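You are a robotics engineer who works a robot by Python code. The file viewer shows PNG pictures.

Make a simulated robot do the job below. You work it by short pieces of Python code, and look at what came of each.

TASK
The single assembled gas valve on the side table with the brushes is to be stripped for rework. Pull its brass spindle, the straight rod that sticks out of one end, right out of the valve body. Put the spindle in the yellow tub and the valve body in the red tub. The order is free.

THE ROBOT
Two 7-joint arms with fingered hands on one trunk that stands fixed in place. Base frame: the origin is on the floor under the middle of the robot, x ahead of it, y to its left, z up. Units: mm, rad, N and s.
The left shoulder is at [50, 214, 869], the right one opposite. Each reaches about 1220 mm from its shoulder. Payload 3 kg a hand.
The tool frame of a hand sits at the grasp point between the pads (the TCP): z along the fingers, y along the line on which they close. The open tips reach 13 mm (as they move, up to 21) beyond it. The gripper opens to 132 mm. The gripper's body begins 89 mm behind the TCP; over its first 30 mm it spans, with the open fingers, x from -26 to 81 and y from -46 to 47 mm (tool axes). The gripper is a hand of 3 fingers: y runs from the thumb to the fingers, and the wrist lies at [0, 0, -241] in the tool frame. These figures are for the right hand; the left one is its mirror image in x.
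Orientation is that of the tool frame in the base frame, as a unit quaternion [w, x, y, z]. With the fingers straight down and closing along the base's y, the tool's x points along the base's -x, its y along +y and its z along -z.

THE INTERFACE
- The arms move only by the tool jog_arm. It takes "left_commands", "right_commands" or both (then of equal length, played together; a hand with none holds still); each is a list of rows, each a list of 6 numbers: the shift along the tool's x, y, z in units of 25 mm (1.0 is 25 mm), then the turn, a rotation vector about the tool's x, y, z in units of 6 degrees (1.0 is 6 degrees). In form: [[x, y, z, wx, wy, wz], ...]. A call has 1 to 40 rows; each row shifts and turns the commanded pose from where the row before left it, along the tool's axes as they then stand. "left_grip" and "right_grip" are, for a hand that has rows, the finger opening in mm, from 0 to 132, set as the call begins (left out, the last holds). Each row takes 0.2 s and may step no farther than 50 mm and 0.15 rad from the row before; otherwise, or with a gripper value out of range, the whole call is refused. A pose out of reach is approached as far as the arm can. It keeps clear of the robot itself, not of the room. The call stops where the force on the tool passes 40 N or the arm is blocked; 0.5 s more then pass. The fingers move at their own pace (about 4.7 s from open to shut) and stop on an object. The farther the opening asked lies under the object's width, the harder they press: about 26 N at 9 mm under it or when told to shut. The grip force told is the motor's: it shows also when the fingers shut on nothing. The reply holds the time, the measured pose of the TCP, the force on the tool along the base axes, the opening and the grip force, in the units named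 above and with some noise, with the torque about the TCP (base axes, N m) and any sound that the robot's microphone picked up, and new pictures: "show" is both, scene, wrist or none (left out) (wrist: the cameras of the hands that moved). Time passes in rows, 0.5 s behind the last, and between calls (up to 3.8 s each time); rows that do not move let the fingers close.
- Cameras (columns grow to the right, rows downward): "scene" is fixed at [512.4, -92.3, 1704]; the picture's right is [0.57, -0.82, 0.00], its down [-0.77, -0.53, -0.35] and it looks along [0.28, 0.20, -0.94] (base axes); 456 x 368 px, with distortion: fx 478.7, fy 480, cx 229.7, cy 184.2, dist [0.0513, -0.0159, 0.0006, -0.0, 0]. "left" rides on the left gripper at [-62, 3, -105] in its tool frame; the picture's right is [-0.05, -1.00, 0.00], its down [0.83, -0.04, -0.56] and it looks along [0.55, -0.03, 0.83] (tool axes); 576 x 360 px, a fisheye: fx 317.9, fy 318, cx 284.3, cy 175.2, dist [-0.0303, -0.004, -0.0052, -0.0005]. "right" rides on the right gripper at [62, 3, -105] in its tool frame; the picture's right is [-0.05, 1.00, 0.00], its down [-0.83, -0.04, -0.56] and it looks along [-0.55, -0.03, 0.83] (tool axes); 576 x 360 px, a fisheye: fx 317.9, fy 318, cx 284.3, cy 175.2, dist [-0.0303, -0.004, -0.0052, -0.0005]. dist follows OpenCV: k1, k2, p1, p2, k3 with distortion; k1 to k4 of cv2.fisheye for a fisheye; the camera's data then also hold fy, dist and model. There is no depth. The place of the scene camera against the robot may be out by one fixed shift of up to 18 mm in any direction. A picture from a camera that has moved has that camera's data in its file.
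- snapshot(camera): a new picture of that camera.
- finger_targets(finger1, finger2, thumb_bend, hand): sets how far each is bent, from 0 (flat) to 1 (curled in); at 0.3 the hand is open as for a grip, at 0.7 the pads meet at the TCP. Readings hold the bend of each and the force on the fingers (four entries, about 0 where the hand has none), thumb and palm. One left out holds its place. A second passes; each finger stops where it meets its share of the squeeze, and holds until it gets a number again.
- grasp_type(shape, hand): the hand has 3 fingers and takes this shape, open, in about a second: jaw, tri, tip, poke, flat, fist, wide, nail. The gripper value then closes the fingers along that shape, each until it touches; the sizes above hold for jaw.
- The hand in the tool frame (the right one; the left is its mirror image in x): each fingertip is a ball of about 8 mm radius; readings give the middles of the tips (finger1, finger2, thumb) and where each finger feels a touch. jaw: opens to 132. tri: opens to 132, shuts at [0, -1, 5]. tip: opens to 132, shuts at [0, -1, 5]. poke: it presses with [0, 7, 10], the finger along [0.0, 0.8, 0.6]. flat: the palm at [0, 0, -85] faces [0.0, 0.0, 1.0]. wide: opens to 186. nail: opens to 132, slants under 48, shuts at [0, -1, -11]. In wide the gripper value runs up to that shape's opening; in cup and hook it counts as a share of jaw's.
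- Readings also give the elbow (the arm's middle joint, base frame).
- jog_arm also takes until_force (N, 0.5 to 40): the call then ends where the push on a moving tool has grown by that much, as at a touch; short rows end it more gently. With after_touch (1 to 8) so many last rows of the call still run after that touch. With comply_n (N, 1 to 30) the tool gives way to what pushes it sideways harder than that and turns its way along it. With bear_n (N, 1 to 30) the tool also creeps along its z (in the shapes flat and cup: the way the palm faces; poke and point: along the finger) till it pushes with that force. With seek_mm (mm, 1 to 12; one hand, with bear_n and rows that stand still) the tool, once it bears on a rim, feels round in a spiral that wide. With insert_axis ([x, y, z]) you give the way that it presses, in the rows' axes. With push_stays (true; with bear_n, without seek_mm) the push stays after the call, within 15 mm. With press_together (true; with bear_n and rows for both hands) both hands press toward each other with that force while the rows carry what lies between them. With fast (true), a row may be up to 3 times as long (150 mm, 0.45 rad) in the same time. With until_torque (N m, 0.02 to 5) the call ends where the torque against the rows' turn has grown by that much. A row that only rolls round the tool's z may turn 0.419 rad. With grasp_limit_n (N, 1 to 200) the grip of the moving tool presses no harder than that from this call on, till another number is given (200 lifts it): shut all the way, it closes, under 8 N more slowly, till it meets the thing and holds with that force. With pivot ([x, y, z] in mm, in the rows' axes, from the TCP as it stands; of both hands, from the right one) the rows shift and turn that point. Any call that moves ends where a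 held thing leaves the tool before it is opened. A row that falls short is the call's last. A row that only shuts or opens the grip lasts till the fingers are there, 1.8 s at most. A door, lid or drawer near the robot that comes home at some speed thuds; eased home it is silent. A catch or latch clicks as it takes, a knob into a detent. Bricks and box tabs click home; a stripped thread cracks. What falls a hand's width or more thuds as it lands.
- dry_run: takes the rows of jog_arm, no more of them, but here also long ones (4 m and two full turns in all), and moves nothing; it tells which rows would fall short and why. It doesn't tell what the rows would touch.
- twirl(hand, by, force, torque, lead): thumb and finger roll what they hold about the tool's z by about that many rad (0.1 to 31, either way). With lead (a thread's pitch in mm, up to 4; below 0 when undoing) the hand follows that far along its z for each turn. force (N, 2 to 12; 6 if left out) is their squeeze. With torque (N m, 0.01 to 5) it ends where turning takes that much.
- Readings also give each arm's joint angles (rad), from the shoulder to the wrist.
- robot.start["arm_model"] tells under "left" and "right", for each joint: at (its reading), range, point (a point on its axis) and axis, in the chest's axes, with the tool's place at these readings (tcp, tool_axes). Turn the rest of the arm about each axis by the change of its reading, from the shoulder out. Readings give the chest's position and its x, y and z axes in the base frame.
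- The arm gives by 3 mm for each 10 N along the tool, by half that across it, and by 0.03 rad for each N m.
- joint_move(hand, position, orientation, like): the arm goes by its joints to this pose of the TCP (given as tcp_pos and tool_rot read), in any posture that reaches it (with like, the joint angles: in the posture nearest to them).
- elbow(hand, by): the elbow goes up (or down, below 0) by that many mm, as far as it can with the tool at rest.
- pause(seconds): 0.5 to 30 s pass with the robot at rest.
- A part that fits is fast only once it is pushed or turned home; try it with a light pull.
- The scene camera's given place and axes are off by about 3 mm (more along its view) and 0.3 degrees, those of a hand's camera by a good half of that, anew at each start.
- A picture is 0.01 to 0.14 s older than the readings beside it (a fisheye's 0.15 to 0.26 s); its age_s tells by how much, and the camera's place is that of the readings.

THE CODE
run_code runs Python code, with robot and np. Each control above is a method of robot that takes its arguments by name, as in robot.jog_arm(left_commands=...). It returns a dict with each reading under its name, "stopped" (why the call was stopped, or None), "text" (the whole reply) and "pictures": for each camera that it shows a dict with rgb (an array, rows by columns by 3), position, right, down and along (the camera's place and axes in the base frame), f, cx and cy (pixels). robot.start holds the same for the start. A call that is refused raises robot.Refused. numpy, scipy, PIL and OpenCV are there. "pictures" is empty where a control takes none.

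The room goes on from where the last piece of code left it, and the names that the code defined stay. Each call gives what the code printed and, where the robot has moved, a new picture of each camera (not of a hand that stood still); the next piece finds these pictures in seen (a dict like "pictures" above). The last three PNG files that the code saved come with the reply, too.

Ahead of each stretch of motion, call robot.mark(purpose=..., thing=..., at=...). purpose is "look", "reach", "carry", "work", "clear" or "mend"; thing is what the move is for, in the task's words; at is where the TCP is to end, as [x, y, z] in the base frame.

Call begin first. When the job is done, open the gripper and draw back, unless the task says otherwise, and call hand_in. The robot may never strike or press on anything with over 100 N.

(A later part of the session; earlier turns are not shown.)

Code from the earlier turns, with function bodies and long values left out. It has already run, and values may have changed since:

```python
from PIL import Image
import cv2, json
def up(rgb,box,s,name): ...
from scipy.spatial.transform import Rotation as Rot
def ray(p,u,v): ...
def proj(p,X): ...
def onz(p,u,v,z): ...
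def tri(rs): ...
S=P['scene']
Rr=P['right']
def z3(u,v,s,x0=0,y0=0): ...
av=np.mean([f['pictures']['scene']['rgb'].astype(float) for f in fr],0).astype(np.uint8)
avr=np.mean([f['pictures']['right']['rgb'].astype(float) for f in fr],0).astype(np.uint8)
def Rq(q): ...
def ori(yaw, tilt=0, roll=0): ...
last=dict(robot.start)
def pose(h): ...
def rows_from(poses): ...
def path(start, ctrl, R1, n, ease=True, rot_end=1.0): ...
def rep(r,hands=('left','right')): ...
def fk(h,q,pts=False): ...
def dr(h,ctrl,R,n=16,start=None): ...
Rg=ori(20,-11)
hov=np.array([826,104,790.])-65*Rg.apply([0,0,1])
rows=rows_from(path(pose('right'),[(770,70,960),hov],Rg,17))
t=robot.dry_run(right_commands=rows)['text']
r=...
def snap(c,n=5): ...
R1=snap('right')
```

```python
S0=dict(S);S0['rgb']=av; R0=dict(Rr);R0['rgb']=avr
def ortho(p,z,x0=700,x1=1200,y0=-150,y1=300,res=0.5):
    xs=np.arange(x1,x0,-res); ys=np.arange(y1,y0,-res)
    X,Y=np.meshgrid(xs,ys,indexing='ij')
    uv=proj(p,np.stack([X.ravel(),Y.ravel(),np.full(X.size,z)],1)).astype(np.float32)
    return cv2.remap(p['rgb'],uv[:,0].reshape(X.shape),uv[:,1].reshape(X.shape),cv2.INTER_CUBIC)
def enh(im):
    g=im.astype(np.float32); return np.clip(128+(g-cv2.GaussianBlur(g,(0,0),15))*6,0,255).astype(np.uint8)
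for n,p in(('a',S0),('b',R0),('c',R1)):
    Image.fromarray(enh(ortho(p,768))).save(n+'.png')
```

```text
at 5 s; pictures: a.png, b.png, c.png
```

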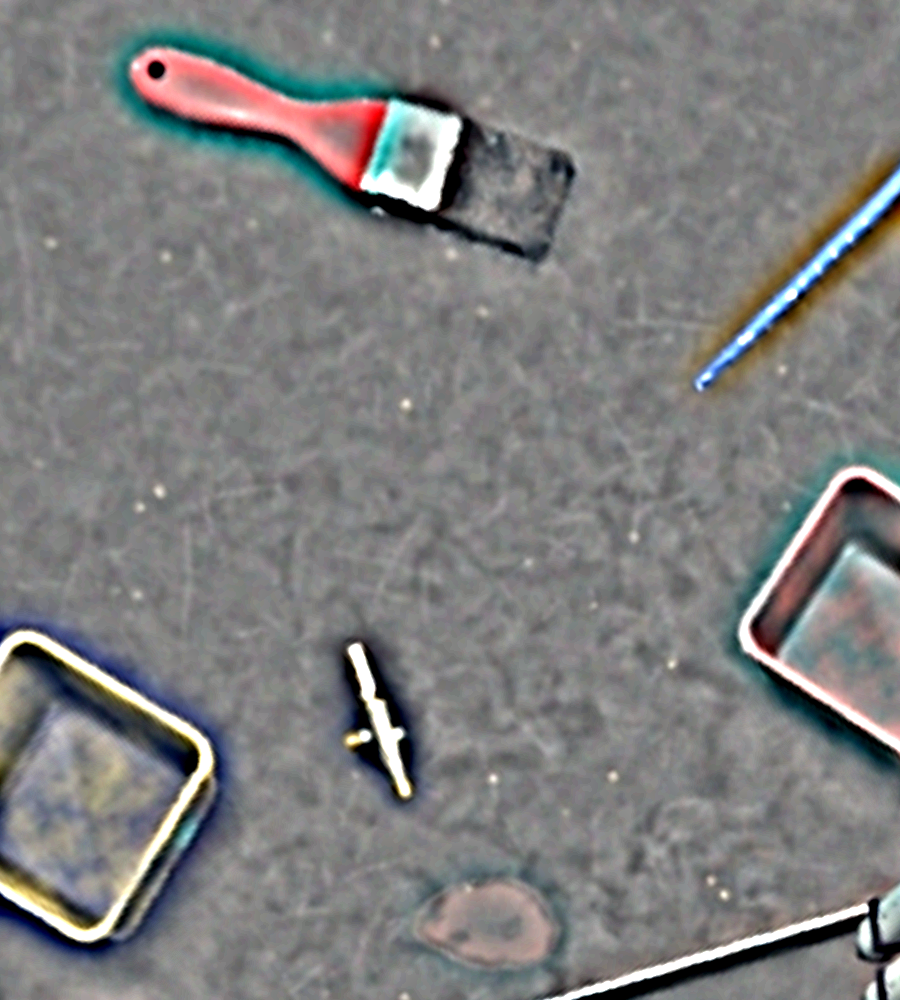

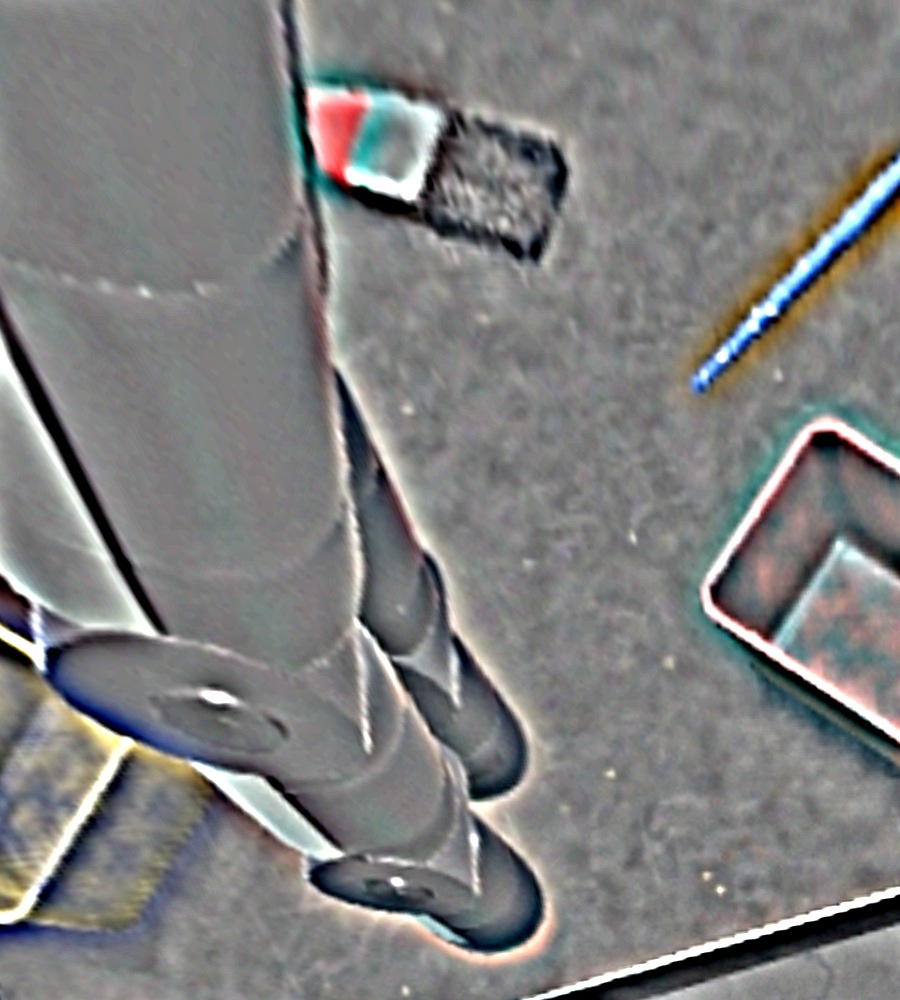

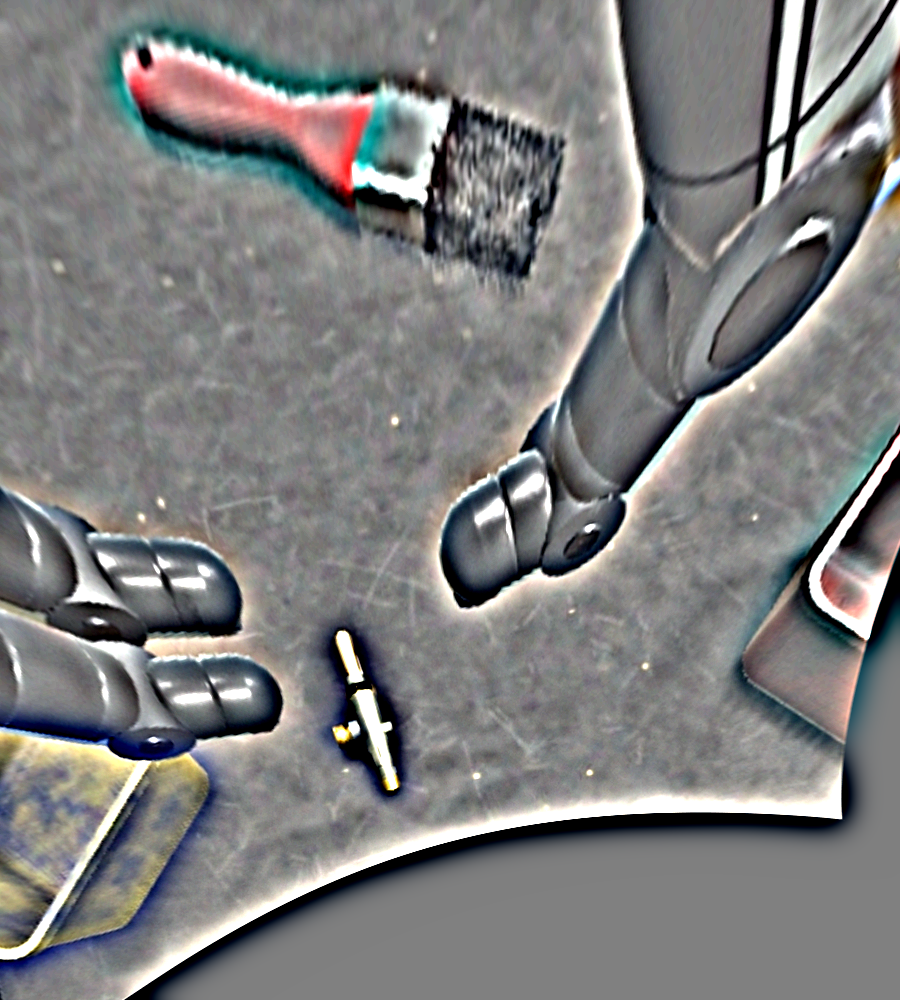

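```python
from scipy.optimize import least_squares
def o2uv(p,c,r,z=768): return proj(p,[1200-r*.5,300-c*.5,z])[0]
M=[((405,404),(408,409),(394,421)),((612,776),(610,773),(589,772)),((672,664),(669,663),(645,666)),((493,778),None,(476,775)),
((159,491),None,(161,503)),((140,507),None,(142,518)),((782,370),(778,374),(752,387)),((51,243),None,(58,266)),((166,257),None,(167,281)),((712,881),(707,876),None),((724,894),(720,889),None),((634,537),(632,538),None),((404,996),(405,990),None)]
cams=[S0,R0,R1]
obs=[[None if m[i] is None else o2uv(cams[i],*m[i]) for i in range(3)] for m in M]
def pert(p,dt,dw):
    q=dict(p);R=Rot.from_rotvec(dw)
    q['position']=p['position']+dt
    for k in('right','down','along'): q[k]=R.apply(p[k])
    return q
def res(x):
    z=x[0]; out=[]
    cs=[pert(cams[i],x[1+6*i:4+6*i],x[4+6*i:7+6*i]) for i in range(3)]
    for j,o in enumerate(obs):
        X=[x[19+2*j],x[20+2*j],z]
        for i in range(3):
            if o[i] is not None: out+=list((proj(cs[i],X)[0]-o[i])/0.4)
    out+=list(x[1:4]/10)+list(x[4:7]/0.005)+list(x[7:10]/1.5)+list(x[10:13]/0.003)+list(x[13:16]/1.5)+list(x[16:19]/0.003)
    return np.array(out)
x0=np.r_[768,np.zeros(18),np.array([[1200-m[0][1]*.5,300-m[0][0]*.5] for m in M]).ravel()]
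sol=least_squares(res,x0,x_scale='jac'); print(sol.x[:19],sol.cost, np.sqrt(np.linalg.inv(sol.jac.T@sol.jac)[0,0]))
ZT=sol.x[0]; Sc=pert(S0,sol.x[1:4],sol.x[4:7])
pts={'noz':(378,108),'nozL':(320,150),'nozR':(436,150),'taper0':(385,290),'taper1':(386,430),'bodyL':(292,650),'bodyR':(480,650),'bodyend':(388,745),'cone':(390,795),'collar':(390,842),'colL':(335,820),'colR':(447,820),'tip':(386,1060),'spL':(340,980),'spR':(435,980),'stub':(248,510),'port':(648,540),'portA':(600,470),'portB':(600,603)}
V={k:onz(R1,*z3(*a,9,250,40),ZT+7) for k,a in pts.items()}
ax=V['tip']-V['noz'];ax/=np.linalg.norm(ax); lat=np.cross([0,0,1],ax); print(np.degrees(np.arctan2(ax[1],ax[0])))
for k,v in V.items(): print(k,v,round((v-V['noz'])@ax,1),round((v-V['noz'])@lat,1))
for k,a in [('tip',(530,142)),('noz',(360,752)),('port',(272,435)),('stub',(499,525))]:
    print(k,tri([ray(Sc,*z3(*a,18,215,143)),ray(R1,*z3(*pts[k],9,250,40))]),onz(Sc,*z3(*a,18,215,143),ZT+7))
```

```text
[755.841   3.15    6.153  -0.048  -0.     -0.     -0.001  -0.379  -0.145  -0.249   0.      0.      0.      0.308   0.007   0.25    0.001   0.001   0.   ] 1.9144321160755595 2.1951319902482163
18.123020427920586
noz [807.046 104.573 762.841] 0.0 0.0
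nozL [811.212 101.763 762.841] 3.1 -4.0
nozR [808.913 109.294 762.841] 3.2 3.9
taper0 [820.294 109.275 762.841] 14.1 0.3
taper1 [831.101 112.793 762.841] 25.4 0.3
bodyL [851.318 111.809 762.841] 44.3 -6.9
bodyR [847.24  125.431 762.841] 44.7 7.3
bodyend [857.66  121.462 762.841] 53.4 0.3
cone [862.191 123.085 762.841] 58.2 0.4
collar [866.597 124.506 762.841] 62.8 0.4
colL [865.753 119.671 762.841] 60.5 -3.9
colR [863.233 128.157 762.841] 60.7 4.9
tip [888.652 131.282 762.841] 85.9 0.0
spL [881.346 124.93  762.841] 76.9 -3.8
spR [879.128 132.469 762.841] 77.2 4.1
stub [840.395 105.183 762.841] 31.9 -9.8
port [834.234 134.174 762.841] 35.0 19.7
portA [829.668 128.691 762.841] 29.0 15.9
portB [840.549 132.686 762.841] 40.6 16.3
tip (array([877.147, 127.044, 776.783]), [np.float64(0.04127870124505576), np.float64(0.04127870124511347)]) [882.588 130.208 762.841]
noz (array([811.382, 106.025, 750.327]), [np.float64(0.5771096957968777), np.float64(0.5771096957970158)]) [807.135 103.024 762.841]
port (array([833.611, 133.805, 764.021]), [np.float64(0.005603665882438167), np.float64(0.005603665882388966)]) [834.008 134.087 762.841]
stub (array([838.69 , 104.848, 765.987]), [np.float64(0.1633291452808925), np.float64(0.16332914528090875)]) [839.822 105.652 762.841]
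at 5 s; pictures: none, as the robot has not moved
```

```python
def ortho2(p,o,a,b,ra,rb,res=0.1):
    A,B=np.meshgrid(np.arange(*ra,res),np.arange(rb[1],rb[0],-res))
    X=o+A.reshape(-1,1)*a+B.reshape(-1,1)*b
    uv=proj(p,X).astype(np.float32)
    im=cv2.remap(p['rgb'],uv[:,0].reshape(A.shape),uv[:,1].reshape(A.shape),cv2.INTER_CUBIC)
    for s in range(int(np.ceil(ra[0]/10))*10,int(ra[1]),10):
        x=int((s-ra[0])/res); cv2.line(im,(x,0),(x,25),(0,255,255),1); cv2.putText(im,str(s),(x+2,40),0,0.5,(0,255,255))
    for s in range(int(np.ceil(rb[0]/10))*10,int(rb[1]),10):
        y=int((rb[1]-s)/res); cv2.line(im,(0,y),(25,y),(0,255,255),1); cv2.putText(im,str(s),(28,y+4),0,0.5,(0,255,255))
    return im
Image.fromarray(np.vstack([ortho2(p,V['noz'],ax,lat,(-10,100),(-20,28)) for p in (Sc,R1)])).save('a.png')
for p in(Sc,R1):
    for s in (0,35,50,80):
        d=V['noz']+ax*s-p['position']; print(s,d@ax/-d[2],d@lat/-d[2])
```

```text
0 0.3574076758546959 0.09625463160362607
35 0.39459777642645066 0.09625463160362605
50 0.4105363909572026 0.09625463160362605
80 0.4424136200187067 0.09625463160362606
0 0.4063110716267231 0.029260547707853017
35 0.5985566222718376 0.02926054770785297
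50 0.6809475725483148 0.02926054770785304
80 0.8457294731012698 0.029260547707853076
at 5 s; pictures: a.png
```

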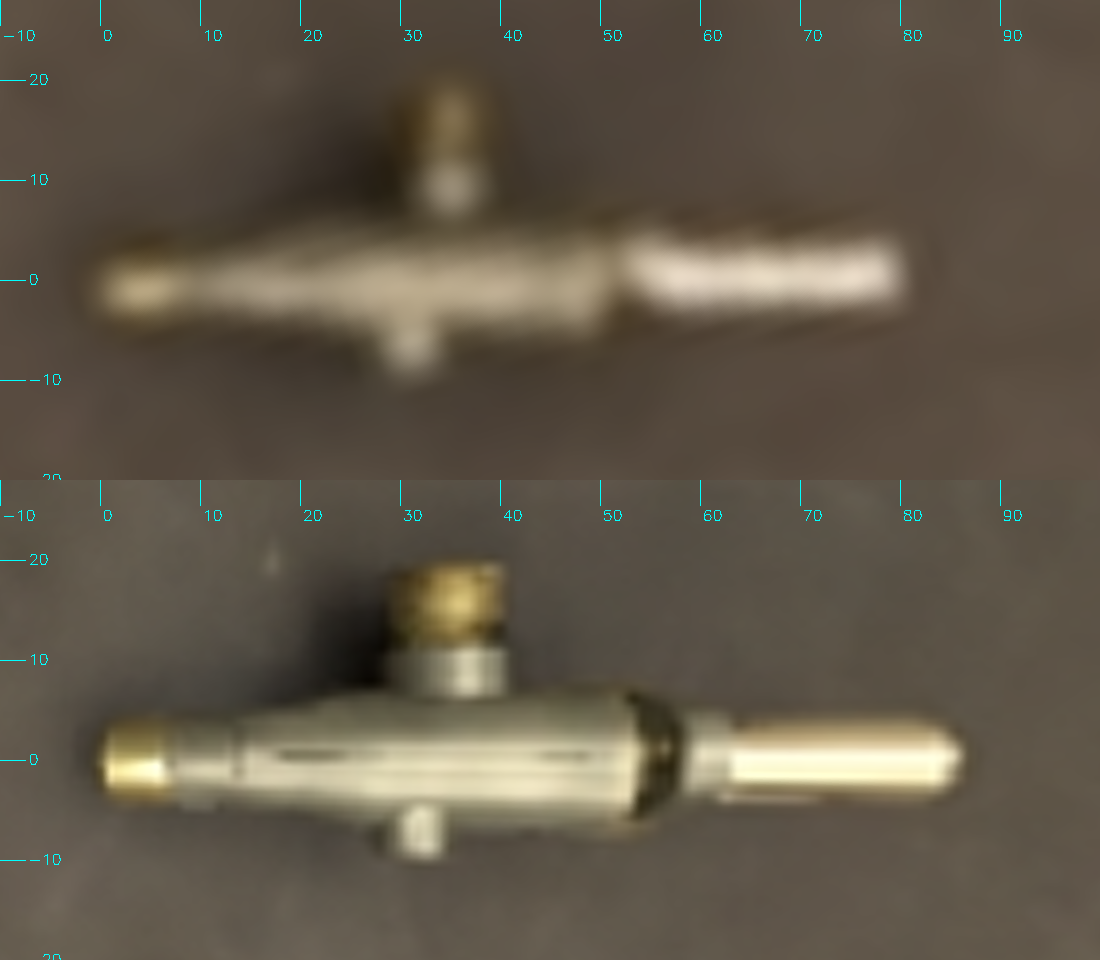

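```python
Rg=ori(18.1,-10.5)
G=V['noz']+ax*34.5+lat*0.3; G[2]=766.5
tcpG=G-Rg.apply([0.3,-0.5,-11.3])
pre=tcpG-26*Rg.apply([0,0,1]); print(G,tcpG,pre)
print(dr('right',[tcpG-[0,0,4]],Rg))
rows=rows_from(path(pose('right'),[pre],Rg,6))
robot.mark(purpose='reach',thing='gas valve body',at=list(tcpG))
r=robot.jog_arm(right_commands=rows); rep(r,['right'])
R2=snap('right')
Image.fromarray(np.vstack([ortho2(p,V['noz'],ax,lat,(-10,100),(-20,28)) for p in (R1,R2)])).save('a.png')
up(R2['rgb'],(180,50,420,260),5,'b.png')
```

```text
[839.741 115.589 766.5  ] [841.823 116.796 755.444] [837.32  115.324 781.009]
every row is in reach
stopped None t 6.6
{'right_tcp_pos': [839.7, 116.6, 781.8], 'right_tool_rot': [0.09, -0.16, 0.983, 0.013], 'right_contact_force': [0.9, -1.2, -0.3], 'right_moment': [0.01, -0.03, 0.0], 'right_opening': 43.7, 'right_finger_force': 0.1, 'right_shape': 'nail', 'right_bend': [0.6, 0.6, 0.42], 'right_finger forces': [0.0, 0.0, 0.0, 0.0, 0.1, 0.0], 'right_fingertips': [[12.4, 31.2, -10.9], [-11.4, 30.5, -11.1], [-0.5, -32.1, -12.2]], 'right_joint angles': [-0.506, 0.508, 0.07, -0.017, -0.016, 0.503, -1.531], 'right_elbow': [557.1, 12.7, 1089.4], "right joints allow a turn about the tool's z of": [4.538, -1.571]}
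{}
at 7 s; pictures: scene, right, a.png, b.png
```

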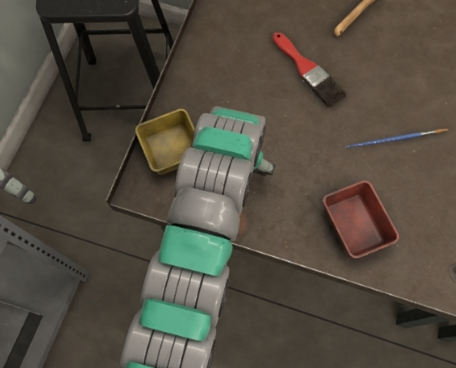

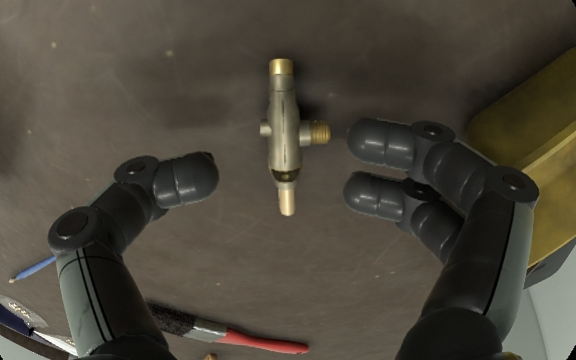

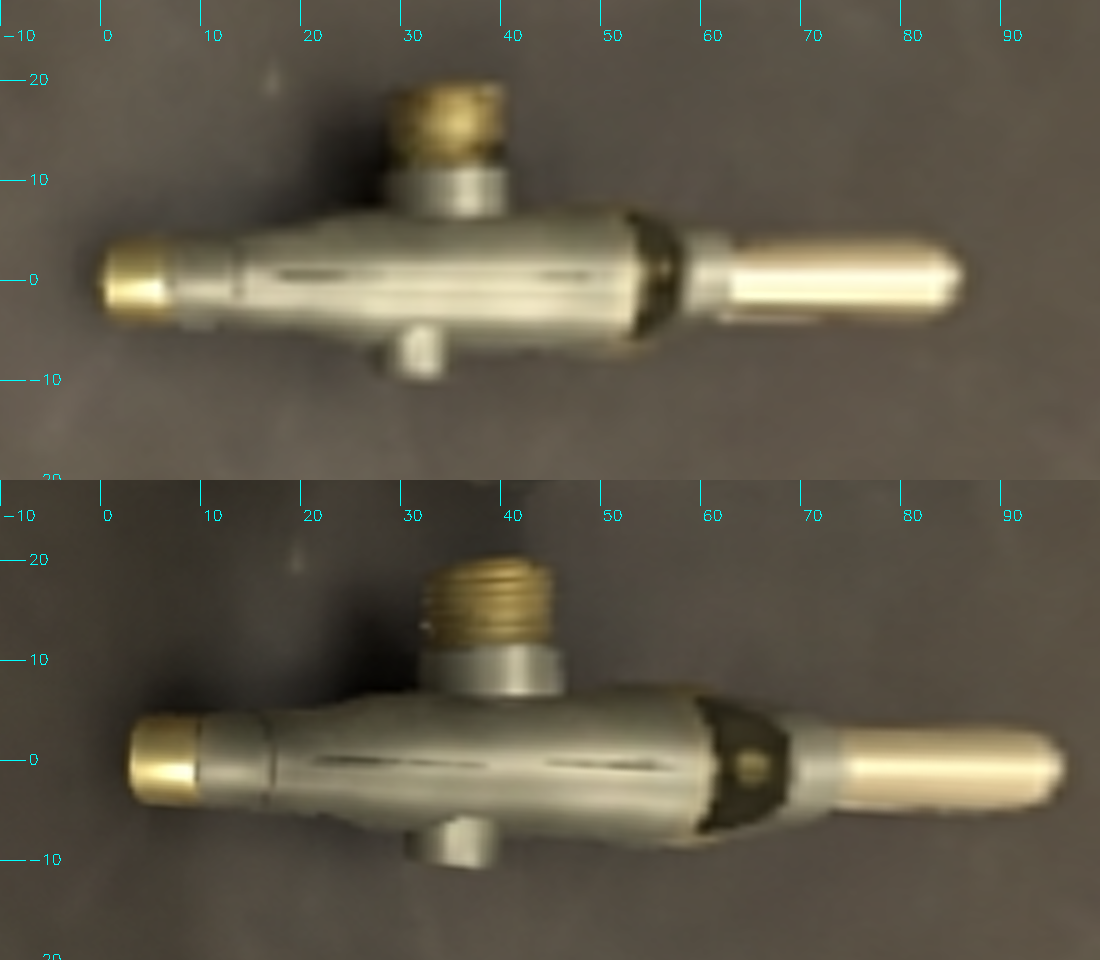

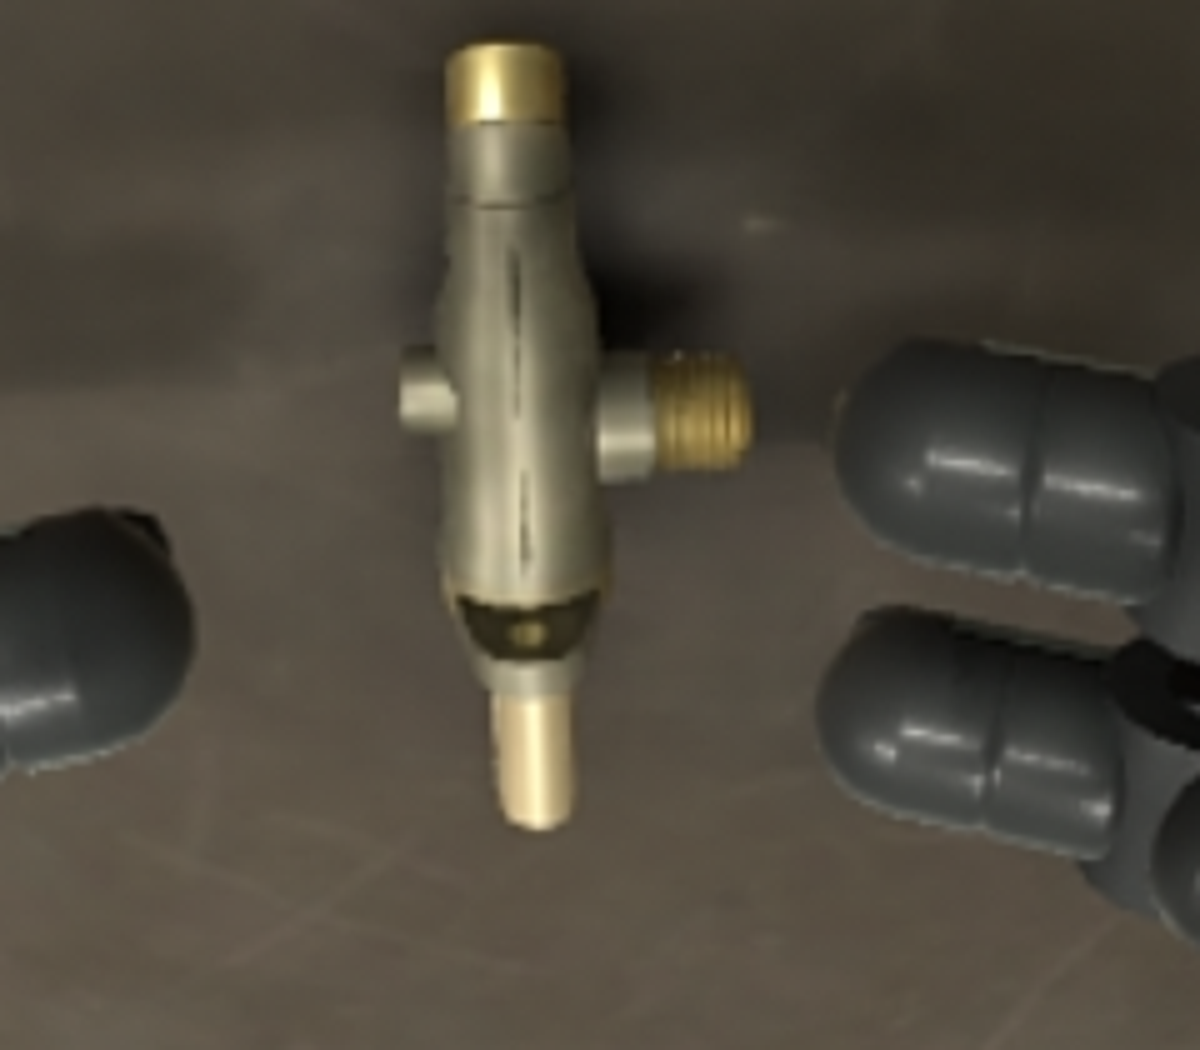

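```python
print({k:v for k,v in R2.items() if k!='rgb'})
def f2(p,s,l): return ray(p,*proj(p,V['noz']+ax*s+lat*l)[0])
for n,a,b in [('speck',(17.2,20.3),(19.5,19.8)),('nozend',(0.2,-0.3),(2.9,0)),('capedge',(6.7,0),(9.6,0)),('ring',(13.9,0),(17.4,0)),('bodyend',(53.4,0),(61.2,-.5)),('coneend',(58.3,0.5),(69,-.5)),('collar',(62.7,.3),(74.5,-.5)),('tip',(86,0.5),(96.2,-.6)),('port',(34.8,15),(38.8,15.3)),('portbase',(34.6,9),(39,9)),('stub',(31.2,-8),(35.2,-8.5))]:
    X,e=tri([f2(R1,*a),f2(R2,*b)]); d=X-V['noz']; print(n,round(d@ax,1),round(d@lat,1),round(X[2],1),round(e[0],2),[round(f2(p,*q)[1]@ax/-f2(p,*q)[1][2],2) for p,q in((R1,a),(R2,b))])
Image.fromarray(enh(ortho(R1,756,760,1060,-50,250,0.3))).save('a.png');Image.fromarray(enh(ortho(R2,756,760,1060,-50,250,0.3))).save('b.png')
```

```text
{'position': array([763.5,  93.4, 874.8]), 'right': array([-0.268,  0.963,  0.008]), 'down': array([0.691, 0.187, 0.699]), 'along': array([ 0.671,  0.193, -0.716]), 'f': 317.9, 'cx': 284.3, 'cy': 175.2, 'fy': 318.0, 'dist': array([-0.03 , -0.004, -0.005, -0.001]), 'model': 'fisheye', 'age_s': 0.239}
speck 2.2 15.7 792.9 0.4 [np.float64(0.5), np.float64(0.57)]
nozend -2.1 -0.1 771.5 1.23 [np.float64(0.41), np.float64(0.43)]
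capedge -2.2 -0.0 785.2 1.08 [np.float64(0.44), np.float64(0.49)]
ring 1.3 -0.0 790.5 1.01 [np.float64(0.48), np.float64(0.56)]
bodyend 33.1 -0.2 792.2 0.67 [np.float64(0.7), np.float64(0.95)]
coneend 32.9 -0.0 798.1 0.63 [np.float64(0.73), np.float64(1.02)]
collar 36.1 -0.1 798.6 0.73 [np.float64(0.75), np.float64(1.07)]
tip 63.1 -0.1 789.0 0.3 [np.float64(0.88), np.float64(1.26)]
port 19.0 12.2 789.3 0.17 [np.float64(0.6), np.float64(0.75)]
portbase 18.2 7.2 790.4 0.35 [np.float64(0.6), np.float64(0.75)]
stub 19.8 -7.0 783.5 0.83 [np.float64(0.58), np.float64(0.72)]
at 7 s; pictures: a.png, b.png
```

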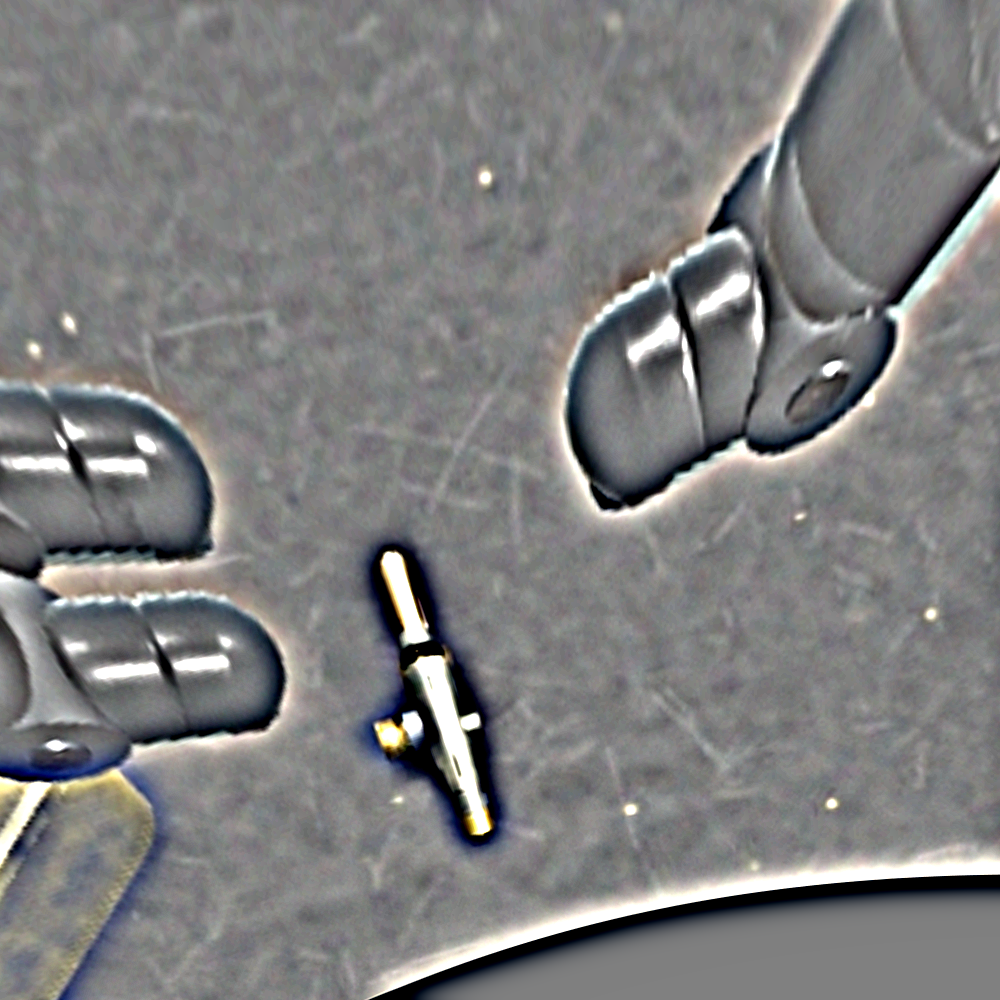

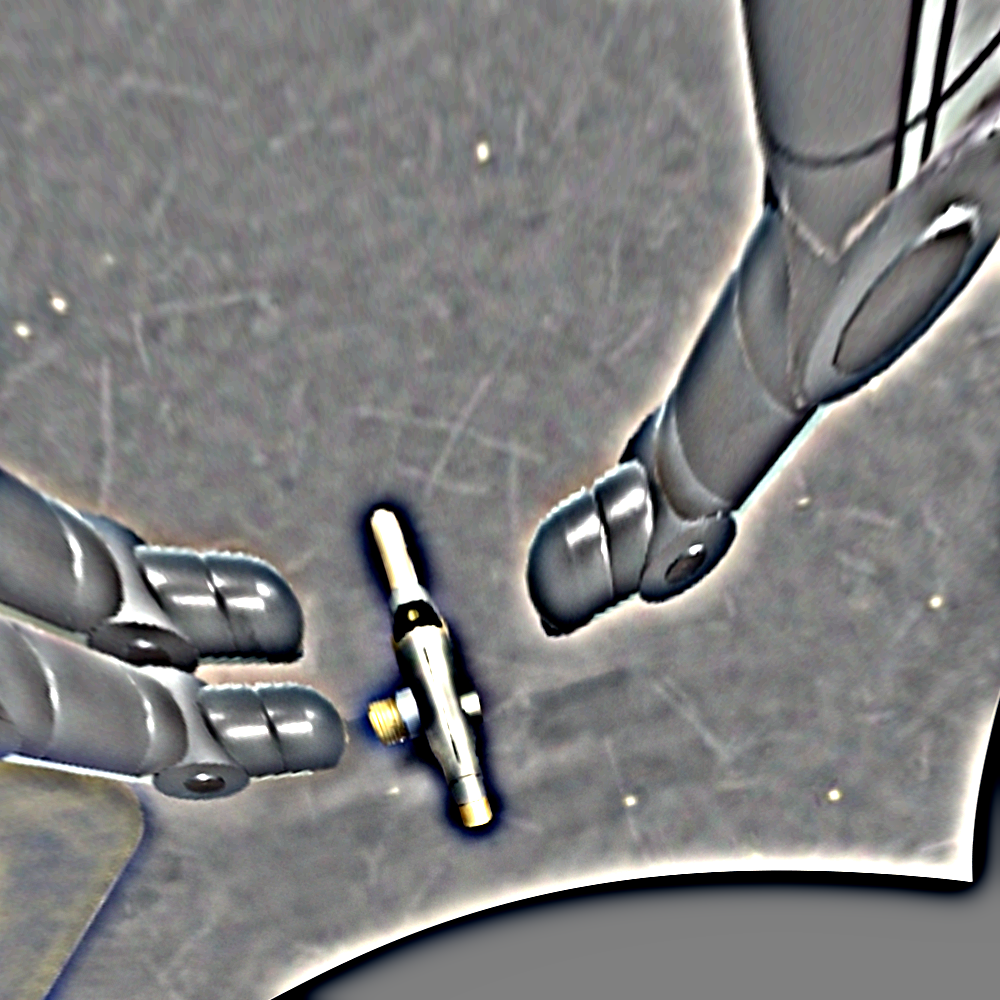

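```python
def o3(p,c,r): return proj(p,[1060-r*.3,250-c*.3,756])[0]
obs4=[list(o)+[None] for o in obs]
for j,a,b in [(0,(486,177),(483,151)),(1,(832,803),(835,794)),(2,(931,614),(936,602)),(3,(630,809),(629,801)),(4,(69,323),(58,303)),(5,(34,350),(23,330))]:
    obs4[j][2]=o3(R1,*a); obs4[j][3]=o3(R2,*b)
for a,b in [((397,799),(394,790)),((799,516),(802,501))]:
    obs4.append([None,None,o3(R1,*a),o3(R2,*b)])
cams4=[S0,R0,R1,R2]
def res4(x):
    z=x[0]; out=[]
    cs=[pert(cams4[i],x[1+6*i:4+6*i],x[4+6*i:7+6*i]) for i in range(4)]
    for j,o in enumerate(obs4):
        X=[x[25+2*j],x[26+2*j],z]
        for i in range(4):
            if o[i] is not None: out+=list((proj(cs[i],X)[0]-o[i])/0.3)
    out+=list(x[1:4]/10)+list(x[4:7]/0.005)+list(x[7:10]/2.5)+list(x[10:13]/0.006)+list(x[13:16]/2.5)+list(x[16:19]/0.006)+list(x[19:22]/.05)+list(x[22:25]/0.004)
    return np.array(out)
X0=[onz(cams4[[i for i in range(4) if o[i] is not None][-1]],*[q for q in o if q is not None][-1],756)[:2] for o in obs4]
s4=least_squares(res4,np.r_[756,np.zeros(24),np.ravel(X0)],x_scale='jac'); print(s4.x[0],s4.x[1:25].reshape(4,6),s4.cost,np.sqrt(np.linalg.inv(s4.jac.T@s4.jac)[0,0]))
C4=[pert(cams4[i],s4.x[1+6*i:4+6*i],s4.x[4+6*i:7+6*i]) for i in range(4)]
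def f3(p,c,s,l): return ray(c,*proj(p,V['noz']+ax*s+lat*l)[0])
for n,sc,a,b in [('nozend',(0,-1),(0.2,-0.3),(2.9,0)),('capedge',None,(6.7,0),(9.6,0)),('ring',None,(13.9,0),(17.4,0)),('bodyend',(50.5,0),(53.4,0),(61.2,-.5)),('coneend',None,(58.3,0.5),(69,-.5)),('collar',None,(62.7,.3),(74.5,-.5)),('tip',(80,.5),(86,0.5),(96.2,-.6)),('port',(35,15),(34.8,15),(38.8,15.3)),('portbase',(35,9),(34.6,9),(39,9)),('stub',(31,-7),(31.2,-8),(35.2,-8.5))]:
    rs=[f3(R1,C4[2],*a),f3(R2,C4[3],*b)]
    X,e=tri(rs); d=X-V['noz']; o=(n,round(d@ax,1),round(d@lat,1),round(X[2],1),round(e[0],2))
    if sc:
        X,e=tri(rs+[f3(Sc,C4[0],*sc)]); d=X-V['noz']; o+=('|',round(d@ax,1),round(d@lat,1),round(X[2],1),round(max(e),2))
    print(*o)
p,R=pose('right')
tips=np.array(last['right_fingertips']); print(proj(R2,p+R.apply(tips)))
im=cv2.resize(R2['rgb'],None,fx=3,fy=3,interpolation=cv2.INTER_CUBIC)
for t in tips:
    X=p+R.apply(t); d=X-R2['position']; d/=np.linalg.norm(d); e1=np.cross(d,[0,0,1]);e1/=np.linalg.norm(e1);e2=np.cross(d,e1)
    c=proj(R2,[X+8*(np.cos(a)*e1+np.sin(a)*e2) for a in np.linspace(0,6.28,40)])
    cv2.polylines(im,[((c+.5)*3-.5).astype(np.int32)],True,(0,255,0),1)
Image.fromarray(im[150:750,350:1400]).save('a.png')
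```

```text
757.3252078027726 [[ 3.556  7.125  1.609 -0.001 -0.001 -0.001]
 [-0.256  0.142  0.008  0.001 -0.002 -0.001]
 [ 1.122  0.47   1.179  0.    -0.001  0.001]
 [-0.    -0.    -0.001  0.     0.005  0.001]] 7.014793053463537 0.8811286522406783
nozend 4.6 0.1 757.0 0.12 | 3.6 -0.1 758.7 0.68
capedge 8.1 0.2 764.3 0.13
ring 13.2 0.2 769.0 0.26
bodyend 43.4 0.0 780.7 0.32 | 46.3 -0.4 777.0 0.79
coneend 42.4 0.2 788.1 0.32
collar 45.5 0.1 789.1 0.44
tip 73.7 0.2 779.8 0.02 | 74.7 -0.1 778.8 0.72
port 32.7 14.6 770.0 0.1 | 34.9 14.9 766.7 0.24
portbase 31.1 8.6 772.4 0.1 | 34.8 8.9 767.0 0.41
stub 29.6 -7.6 769.5 0.14 | 30.0 -7.6 769.1 0.26
[[376.482 135.777]
 [368.519 191.699]
 [199.962 176.947]]
at 7 s; pictures: a.png
```

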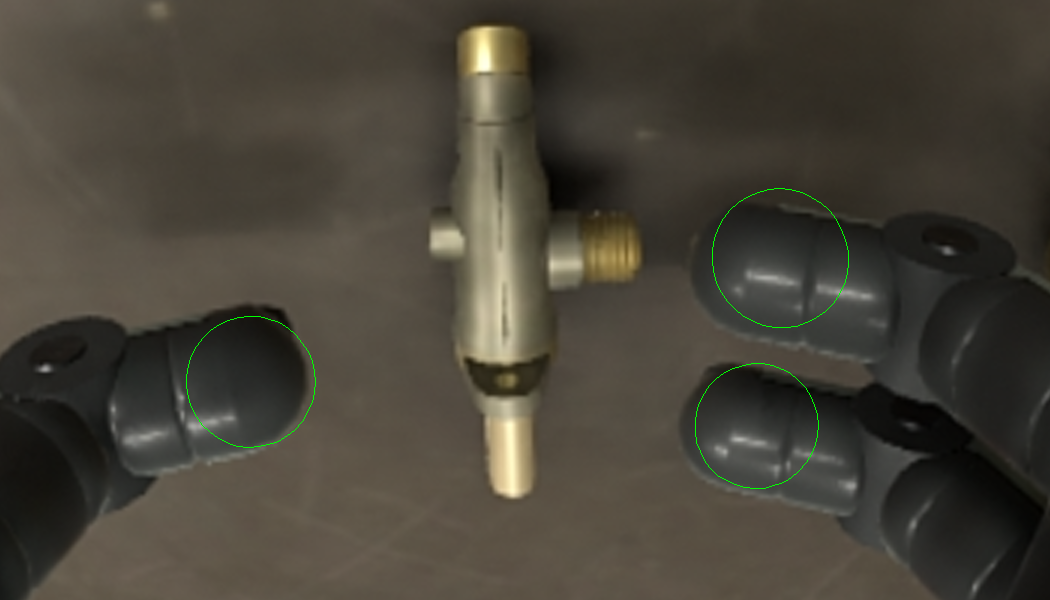

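```python
pitch=np.radians(14); axv=ax*np.cos(pitch)+np.array([0,0,np.sin(pitch)]); upv=np.cross(axv,lat)
PC=V['noz']+ax*33.4; PC[2]=769.0   # valve axis at the port
Rg=ori(17.8,-14,-10); print(Rg.as_matrix().T)
tipmid=np.array([0,-2.35,-11.7])
tcpG=PC+lat*(-2.1)+upv*1.8-Rg.apply(tipmid)
pre=tcpG+upv*7
rows=rows_from(path(pose('right'),[tcpG+upv*20,pre],Rg,6))
print(tcpG,pre,robot.dry_run(right_commands=rows)['text'])
robot.mark(purpose='reach',thing='gas valve body',at=list(tcpG))
r=robot.jog_arm(right_commands=rows,right_grip=27,until_force=4); rep(r,['right'])
R3=snap('right')
def overlay(p,Xs,box,s,name):
    x0,y0,x1,y1=box
    im=cv2.resize(p['rgb'][y0:y1,x0:x1],None,fx=s,fy=s,interpolation=cv2.INTER_CUBIC)
    for c in proj(p,Xs):
        cv2.drawMarker(im,(int((c[0]-x0+.5)*s),int((c[1]-y0+.5)*s)),(0,255,0),cv2.MARKER_CROSS,10,1)
    Image.fromarray(im).save(name)
overlay(R3,[PC,PC+lat*19.5,PC-axv*31,PC+axv*42],(200,60,400,260),5,'a.png')
p,R=pose('right'); d=p+R.apply(tipmid)-PC; print(d@axv,d@lat,d@upv)
```

```text
[[-0.924 -0.297 -0.242]
 [-0.341  0.925  0.168]
 [ 0.174  0.238 -0.956]]
[840.26  117.791 759.962] [838.65  117.264 766.755] every row is in reach
right fingertips at the last pose, as now bent (base frame): [[813.0, 138.0, 778.0], [836.0, 145.0, 784.0], [846.0, 83.0, 771.0]]
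stopped None t 8.2
{'right_tcp_pos': [836.8, 115.5, 767.0], 'right_tool_rot': [0.109, -0.161, 0.975, 0.104], 'right_contact_force': [0.7, -0.2, -0.7], 'right_moment': [0.01, 0.02, -0.02], 'right_opening': 27.8, 'right_finger_force': 0.1, 'right_shape': 'nail', 'right_bend': [0.67, 0.67, 0.51], 'right_finger forces': [0.0, 0.1, 0.0, 0.0, 0.1, 0.0], 'right_fingertips': [[11.1, 21.8, -11.2], [-11.4, 21.6, -11.1], [-0.2, -22.1, -12.1]], 'right_joint angles': [-0.476, 0.459, 0.101, 0.086, 0.154, 0.394, -1.663], 'right_elbow': [559.8, -24.1, 1114.4], "right joints allow a turn about the tool's z of": [4.712, -1.571]}
{}
-2.250183545297047 -3.180643954945523 9.603730081658941
at 8 s; pictures: scene, right, a.png
```

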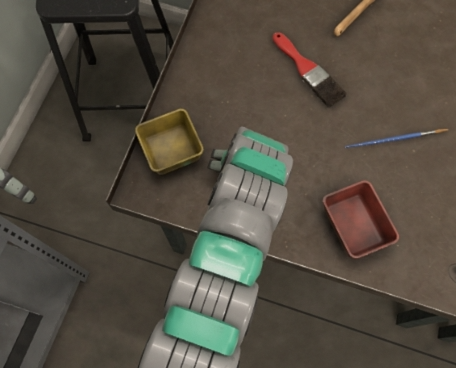

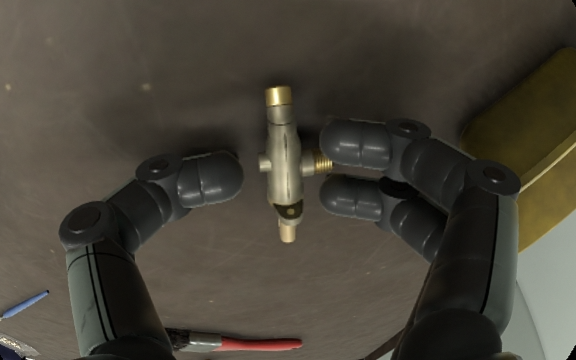

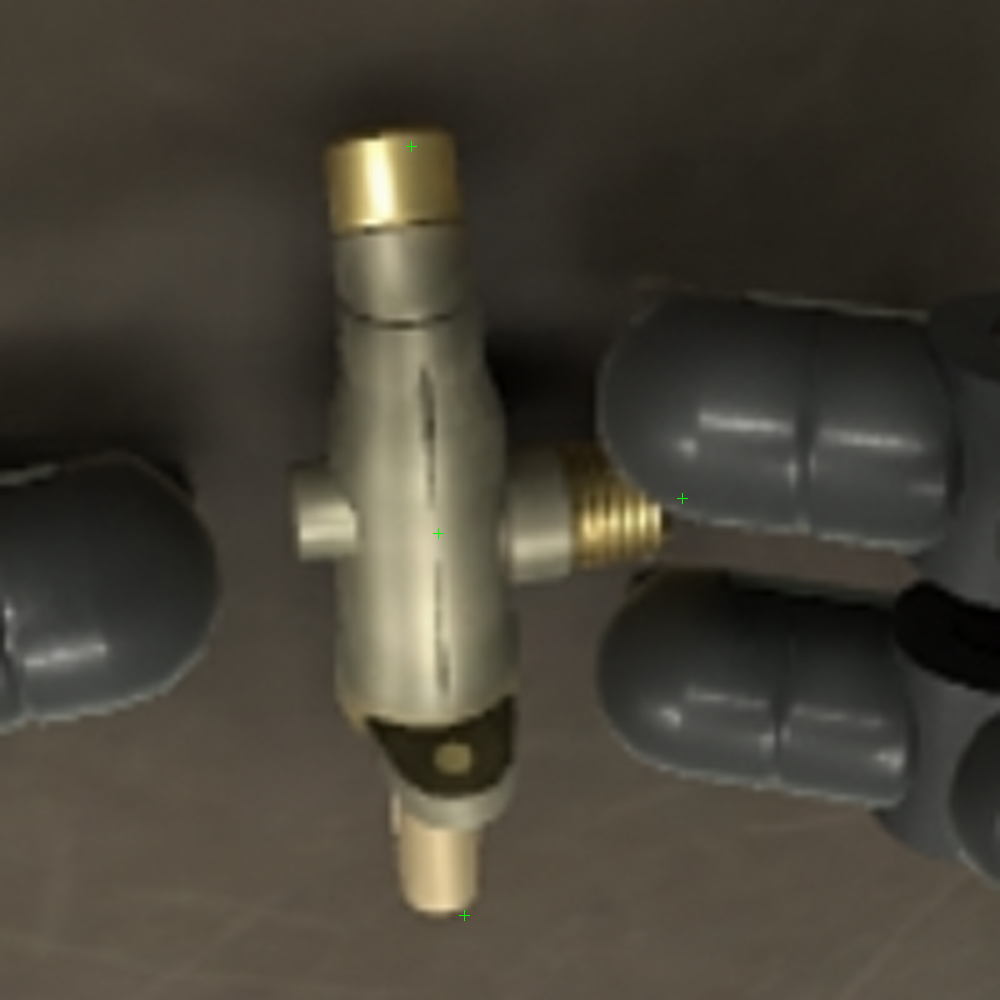

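```python
def lin(h,d,n):
    p,R=pose(h); v=R.inv().apply(np.array(d,float))/25/n
    return [[float(v[0]),float(v[1]),float(v[2]),0,0,0]]*n
Z=[[0]*6]
r=robot.jog_arm(right_commands=lin('right',-upv*7.6-lat*0.3,5),right_grip=22,until_force=2.5); rep(r,['right'])
a=snap('right',3); up(a['rgb'],(200,60,400,260),5,'a.png')
r=robot.jog_arm(right_commands=Z*5,right_grip=0,grasp_limit_n=12); rep(r,['right'])
a=snap('right',3); up(a['rgb'],(200,60,400,260),5,'b.png')
```

```text
stopped stopped in row 5 (right hand): the force on the tool changed by as much as was asked; the commanded pose now lies on the row's line, as far along as the tool got t 9.9
{'right_tcp_pos': [838.1, 116.6, 761.0], 'right_tool_rot': [0.109, -0.161, 0.976, 0.103], 'right_contact_force': [0.2, 1.9, 3.7], 'right_moment': [-0.04, 0.0, -0.01], 'right_opening': 22.7, 'right_finger_force': 0.2, 'right_shape': 'nail', 'right_bend': [0.69, 0.69, 0.52], 'right_finger forces': [0.0, 0.0, 0.0, 0.0, 3.5, 0.0], 'right_fingertips': [[11.7, 19.0, -10.9], [-12.1, 18.7, -11.1], [-0.4, -20.0, -12.1]], 'right_touch': [None, None, [5.5, -22.8, -3.6]], 'right_joint angles': [-0.475, 0.464, 0.098, 0.08, 0.155, 0.396, -1.662], 'right_elbow': [558.6, -27.5, 1110.3], "right joints allow a turn about the tool's z of": [4.712, -1.571]}
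{'stopped in row 5 (right hand)': "the force on the tool changed by as much as was asked; the commanded pose now lies on the row's line, as far along as the tool got"}
stopped None t 11.8
{'right_tcp_pos': [838.2, 115.1, 760.3], 'right_tool_rot': [0.109, -0.161, 0.975, 0.104], 'right_contact_force': [-0.7, -0.7, 0.2], 'right_mean force': [0.09, -0.05, 1.41], 'right_moment': [-0.01, -0.01, 0.0], 'right_opening': 9.5, 'right_finger_force': 8.4, 'right_shape': 'nail', 'right_bend': [0.73, 0.73, 0.56], 'right_finger forces': [3.2, 3.0, 0.1, 0.1, 7.5, 0.0], 'right_fingertips': [[11.8, 12.0, -11.0], [-12.4, 11.0, -10.9], [0.0, -13.5, -13.4]], 'right_touch': [[10.1, 5.7, -14.2], [-13.1, 5.2, -12.3], [-0.5, -9.5, -12.3]], 'right_joint angles': [-0.475, 0.464, 0.099, 0.08, 0.157, 0.396, -1.663], 'right_elbow': [558.4, -26.8, 1111.5], "right joints allow a turn about the tool's z of": [4.712, -1.571]}
{}
at 12 s; pictures: scene, right, a.png, b.png
```

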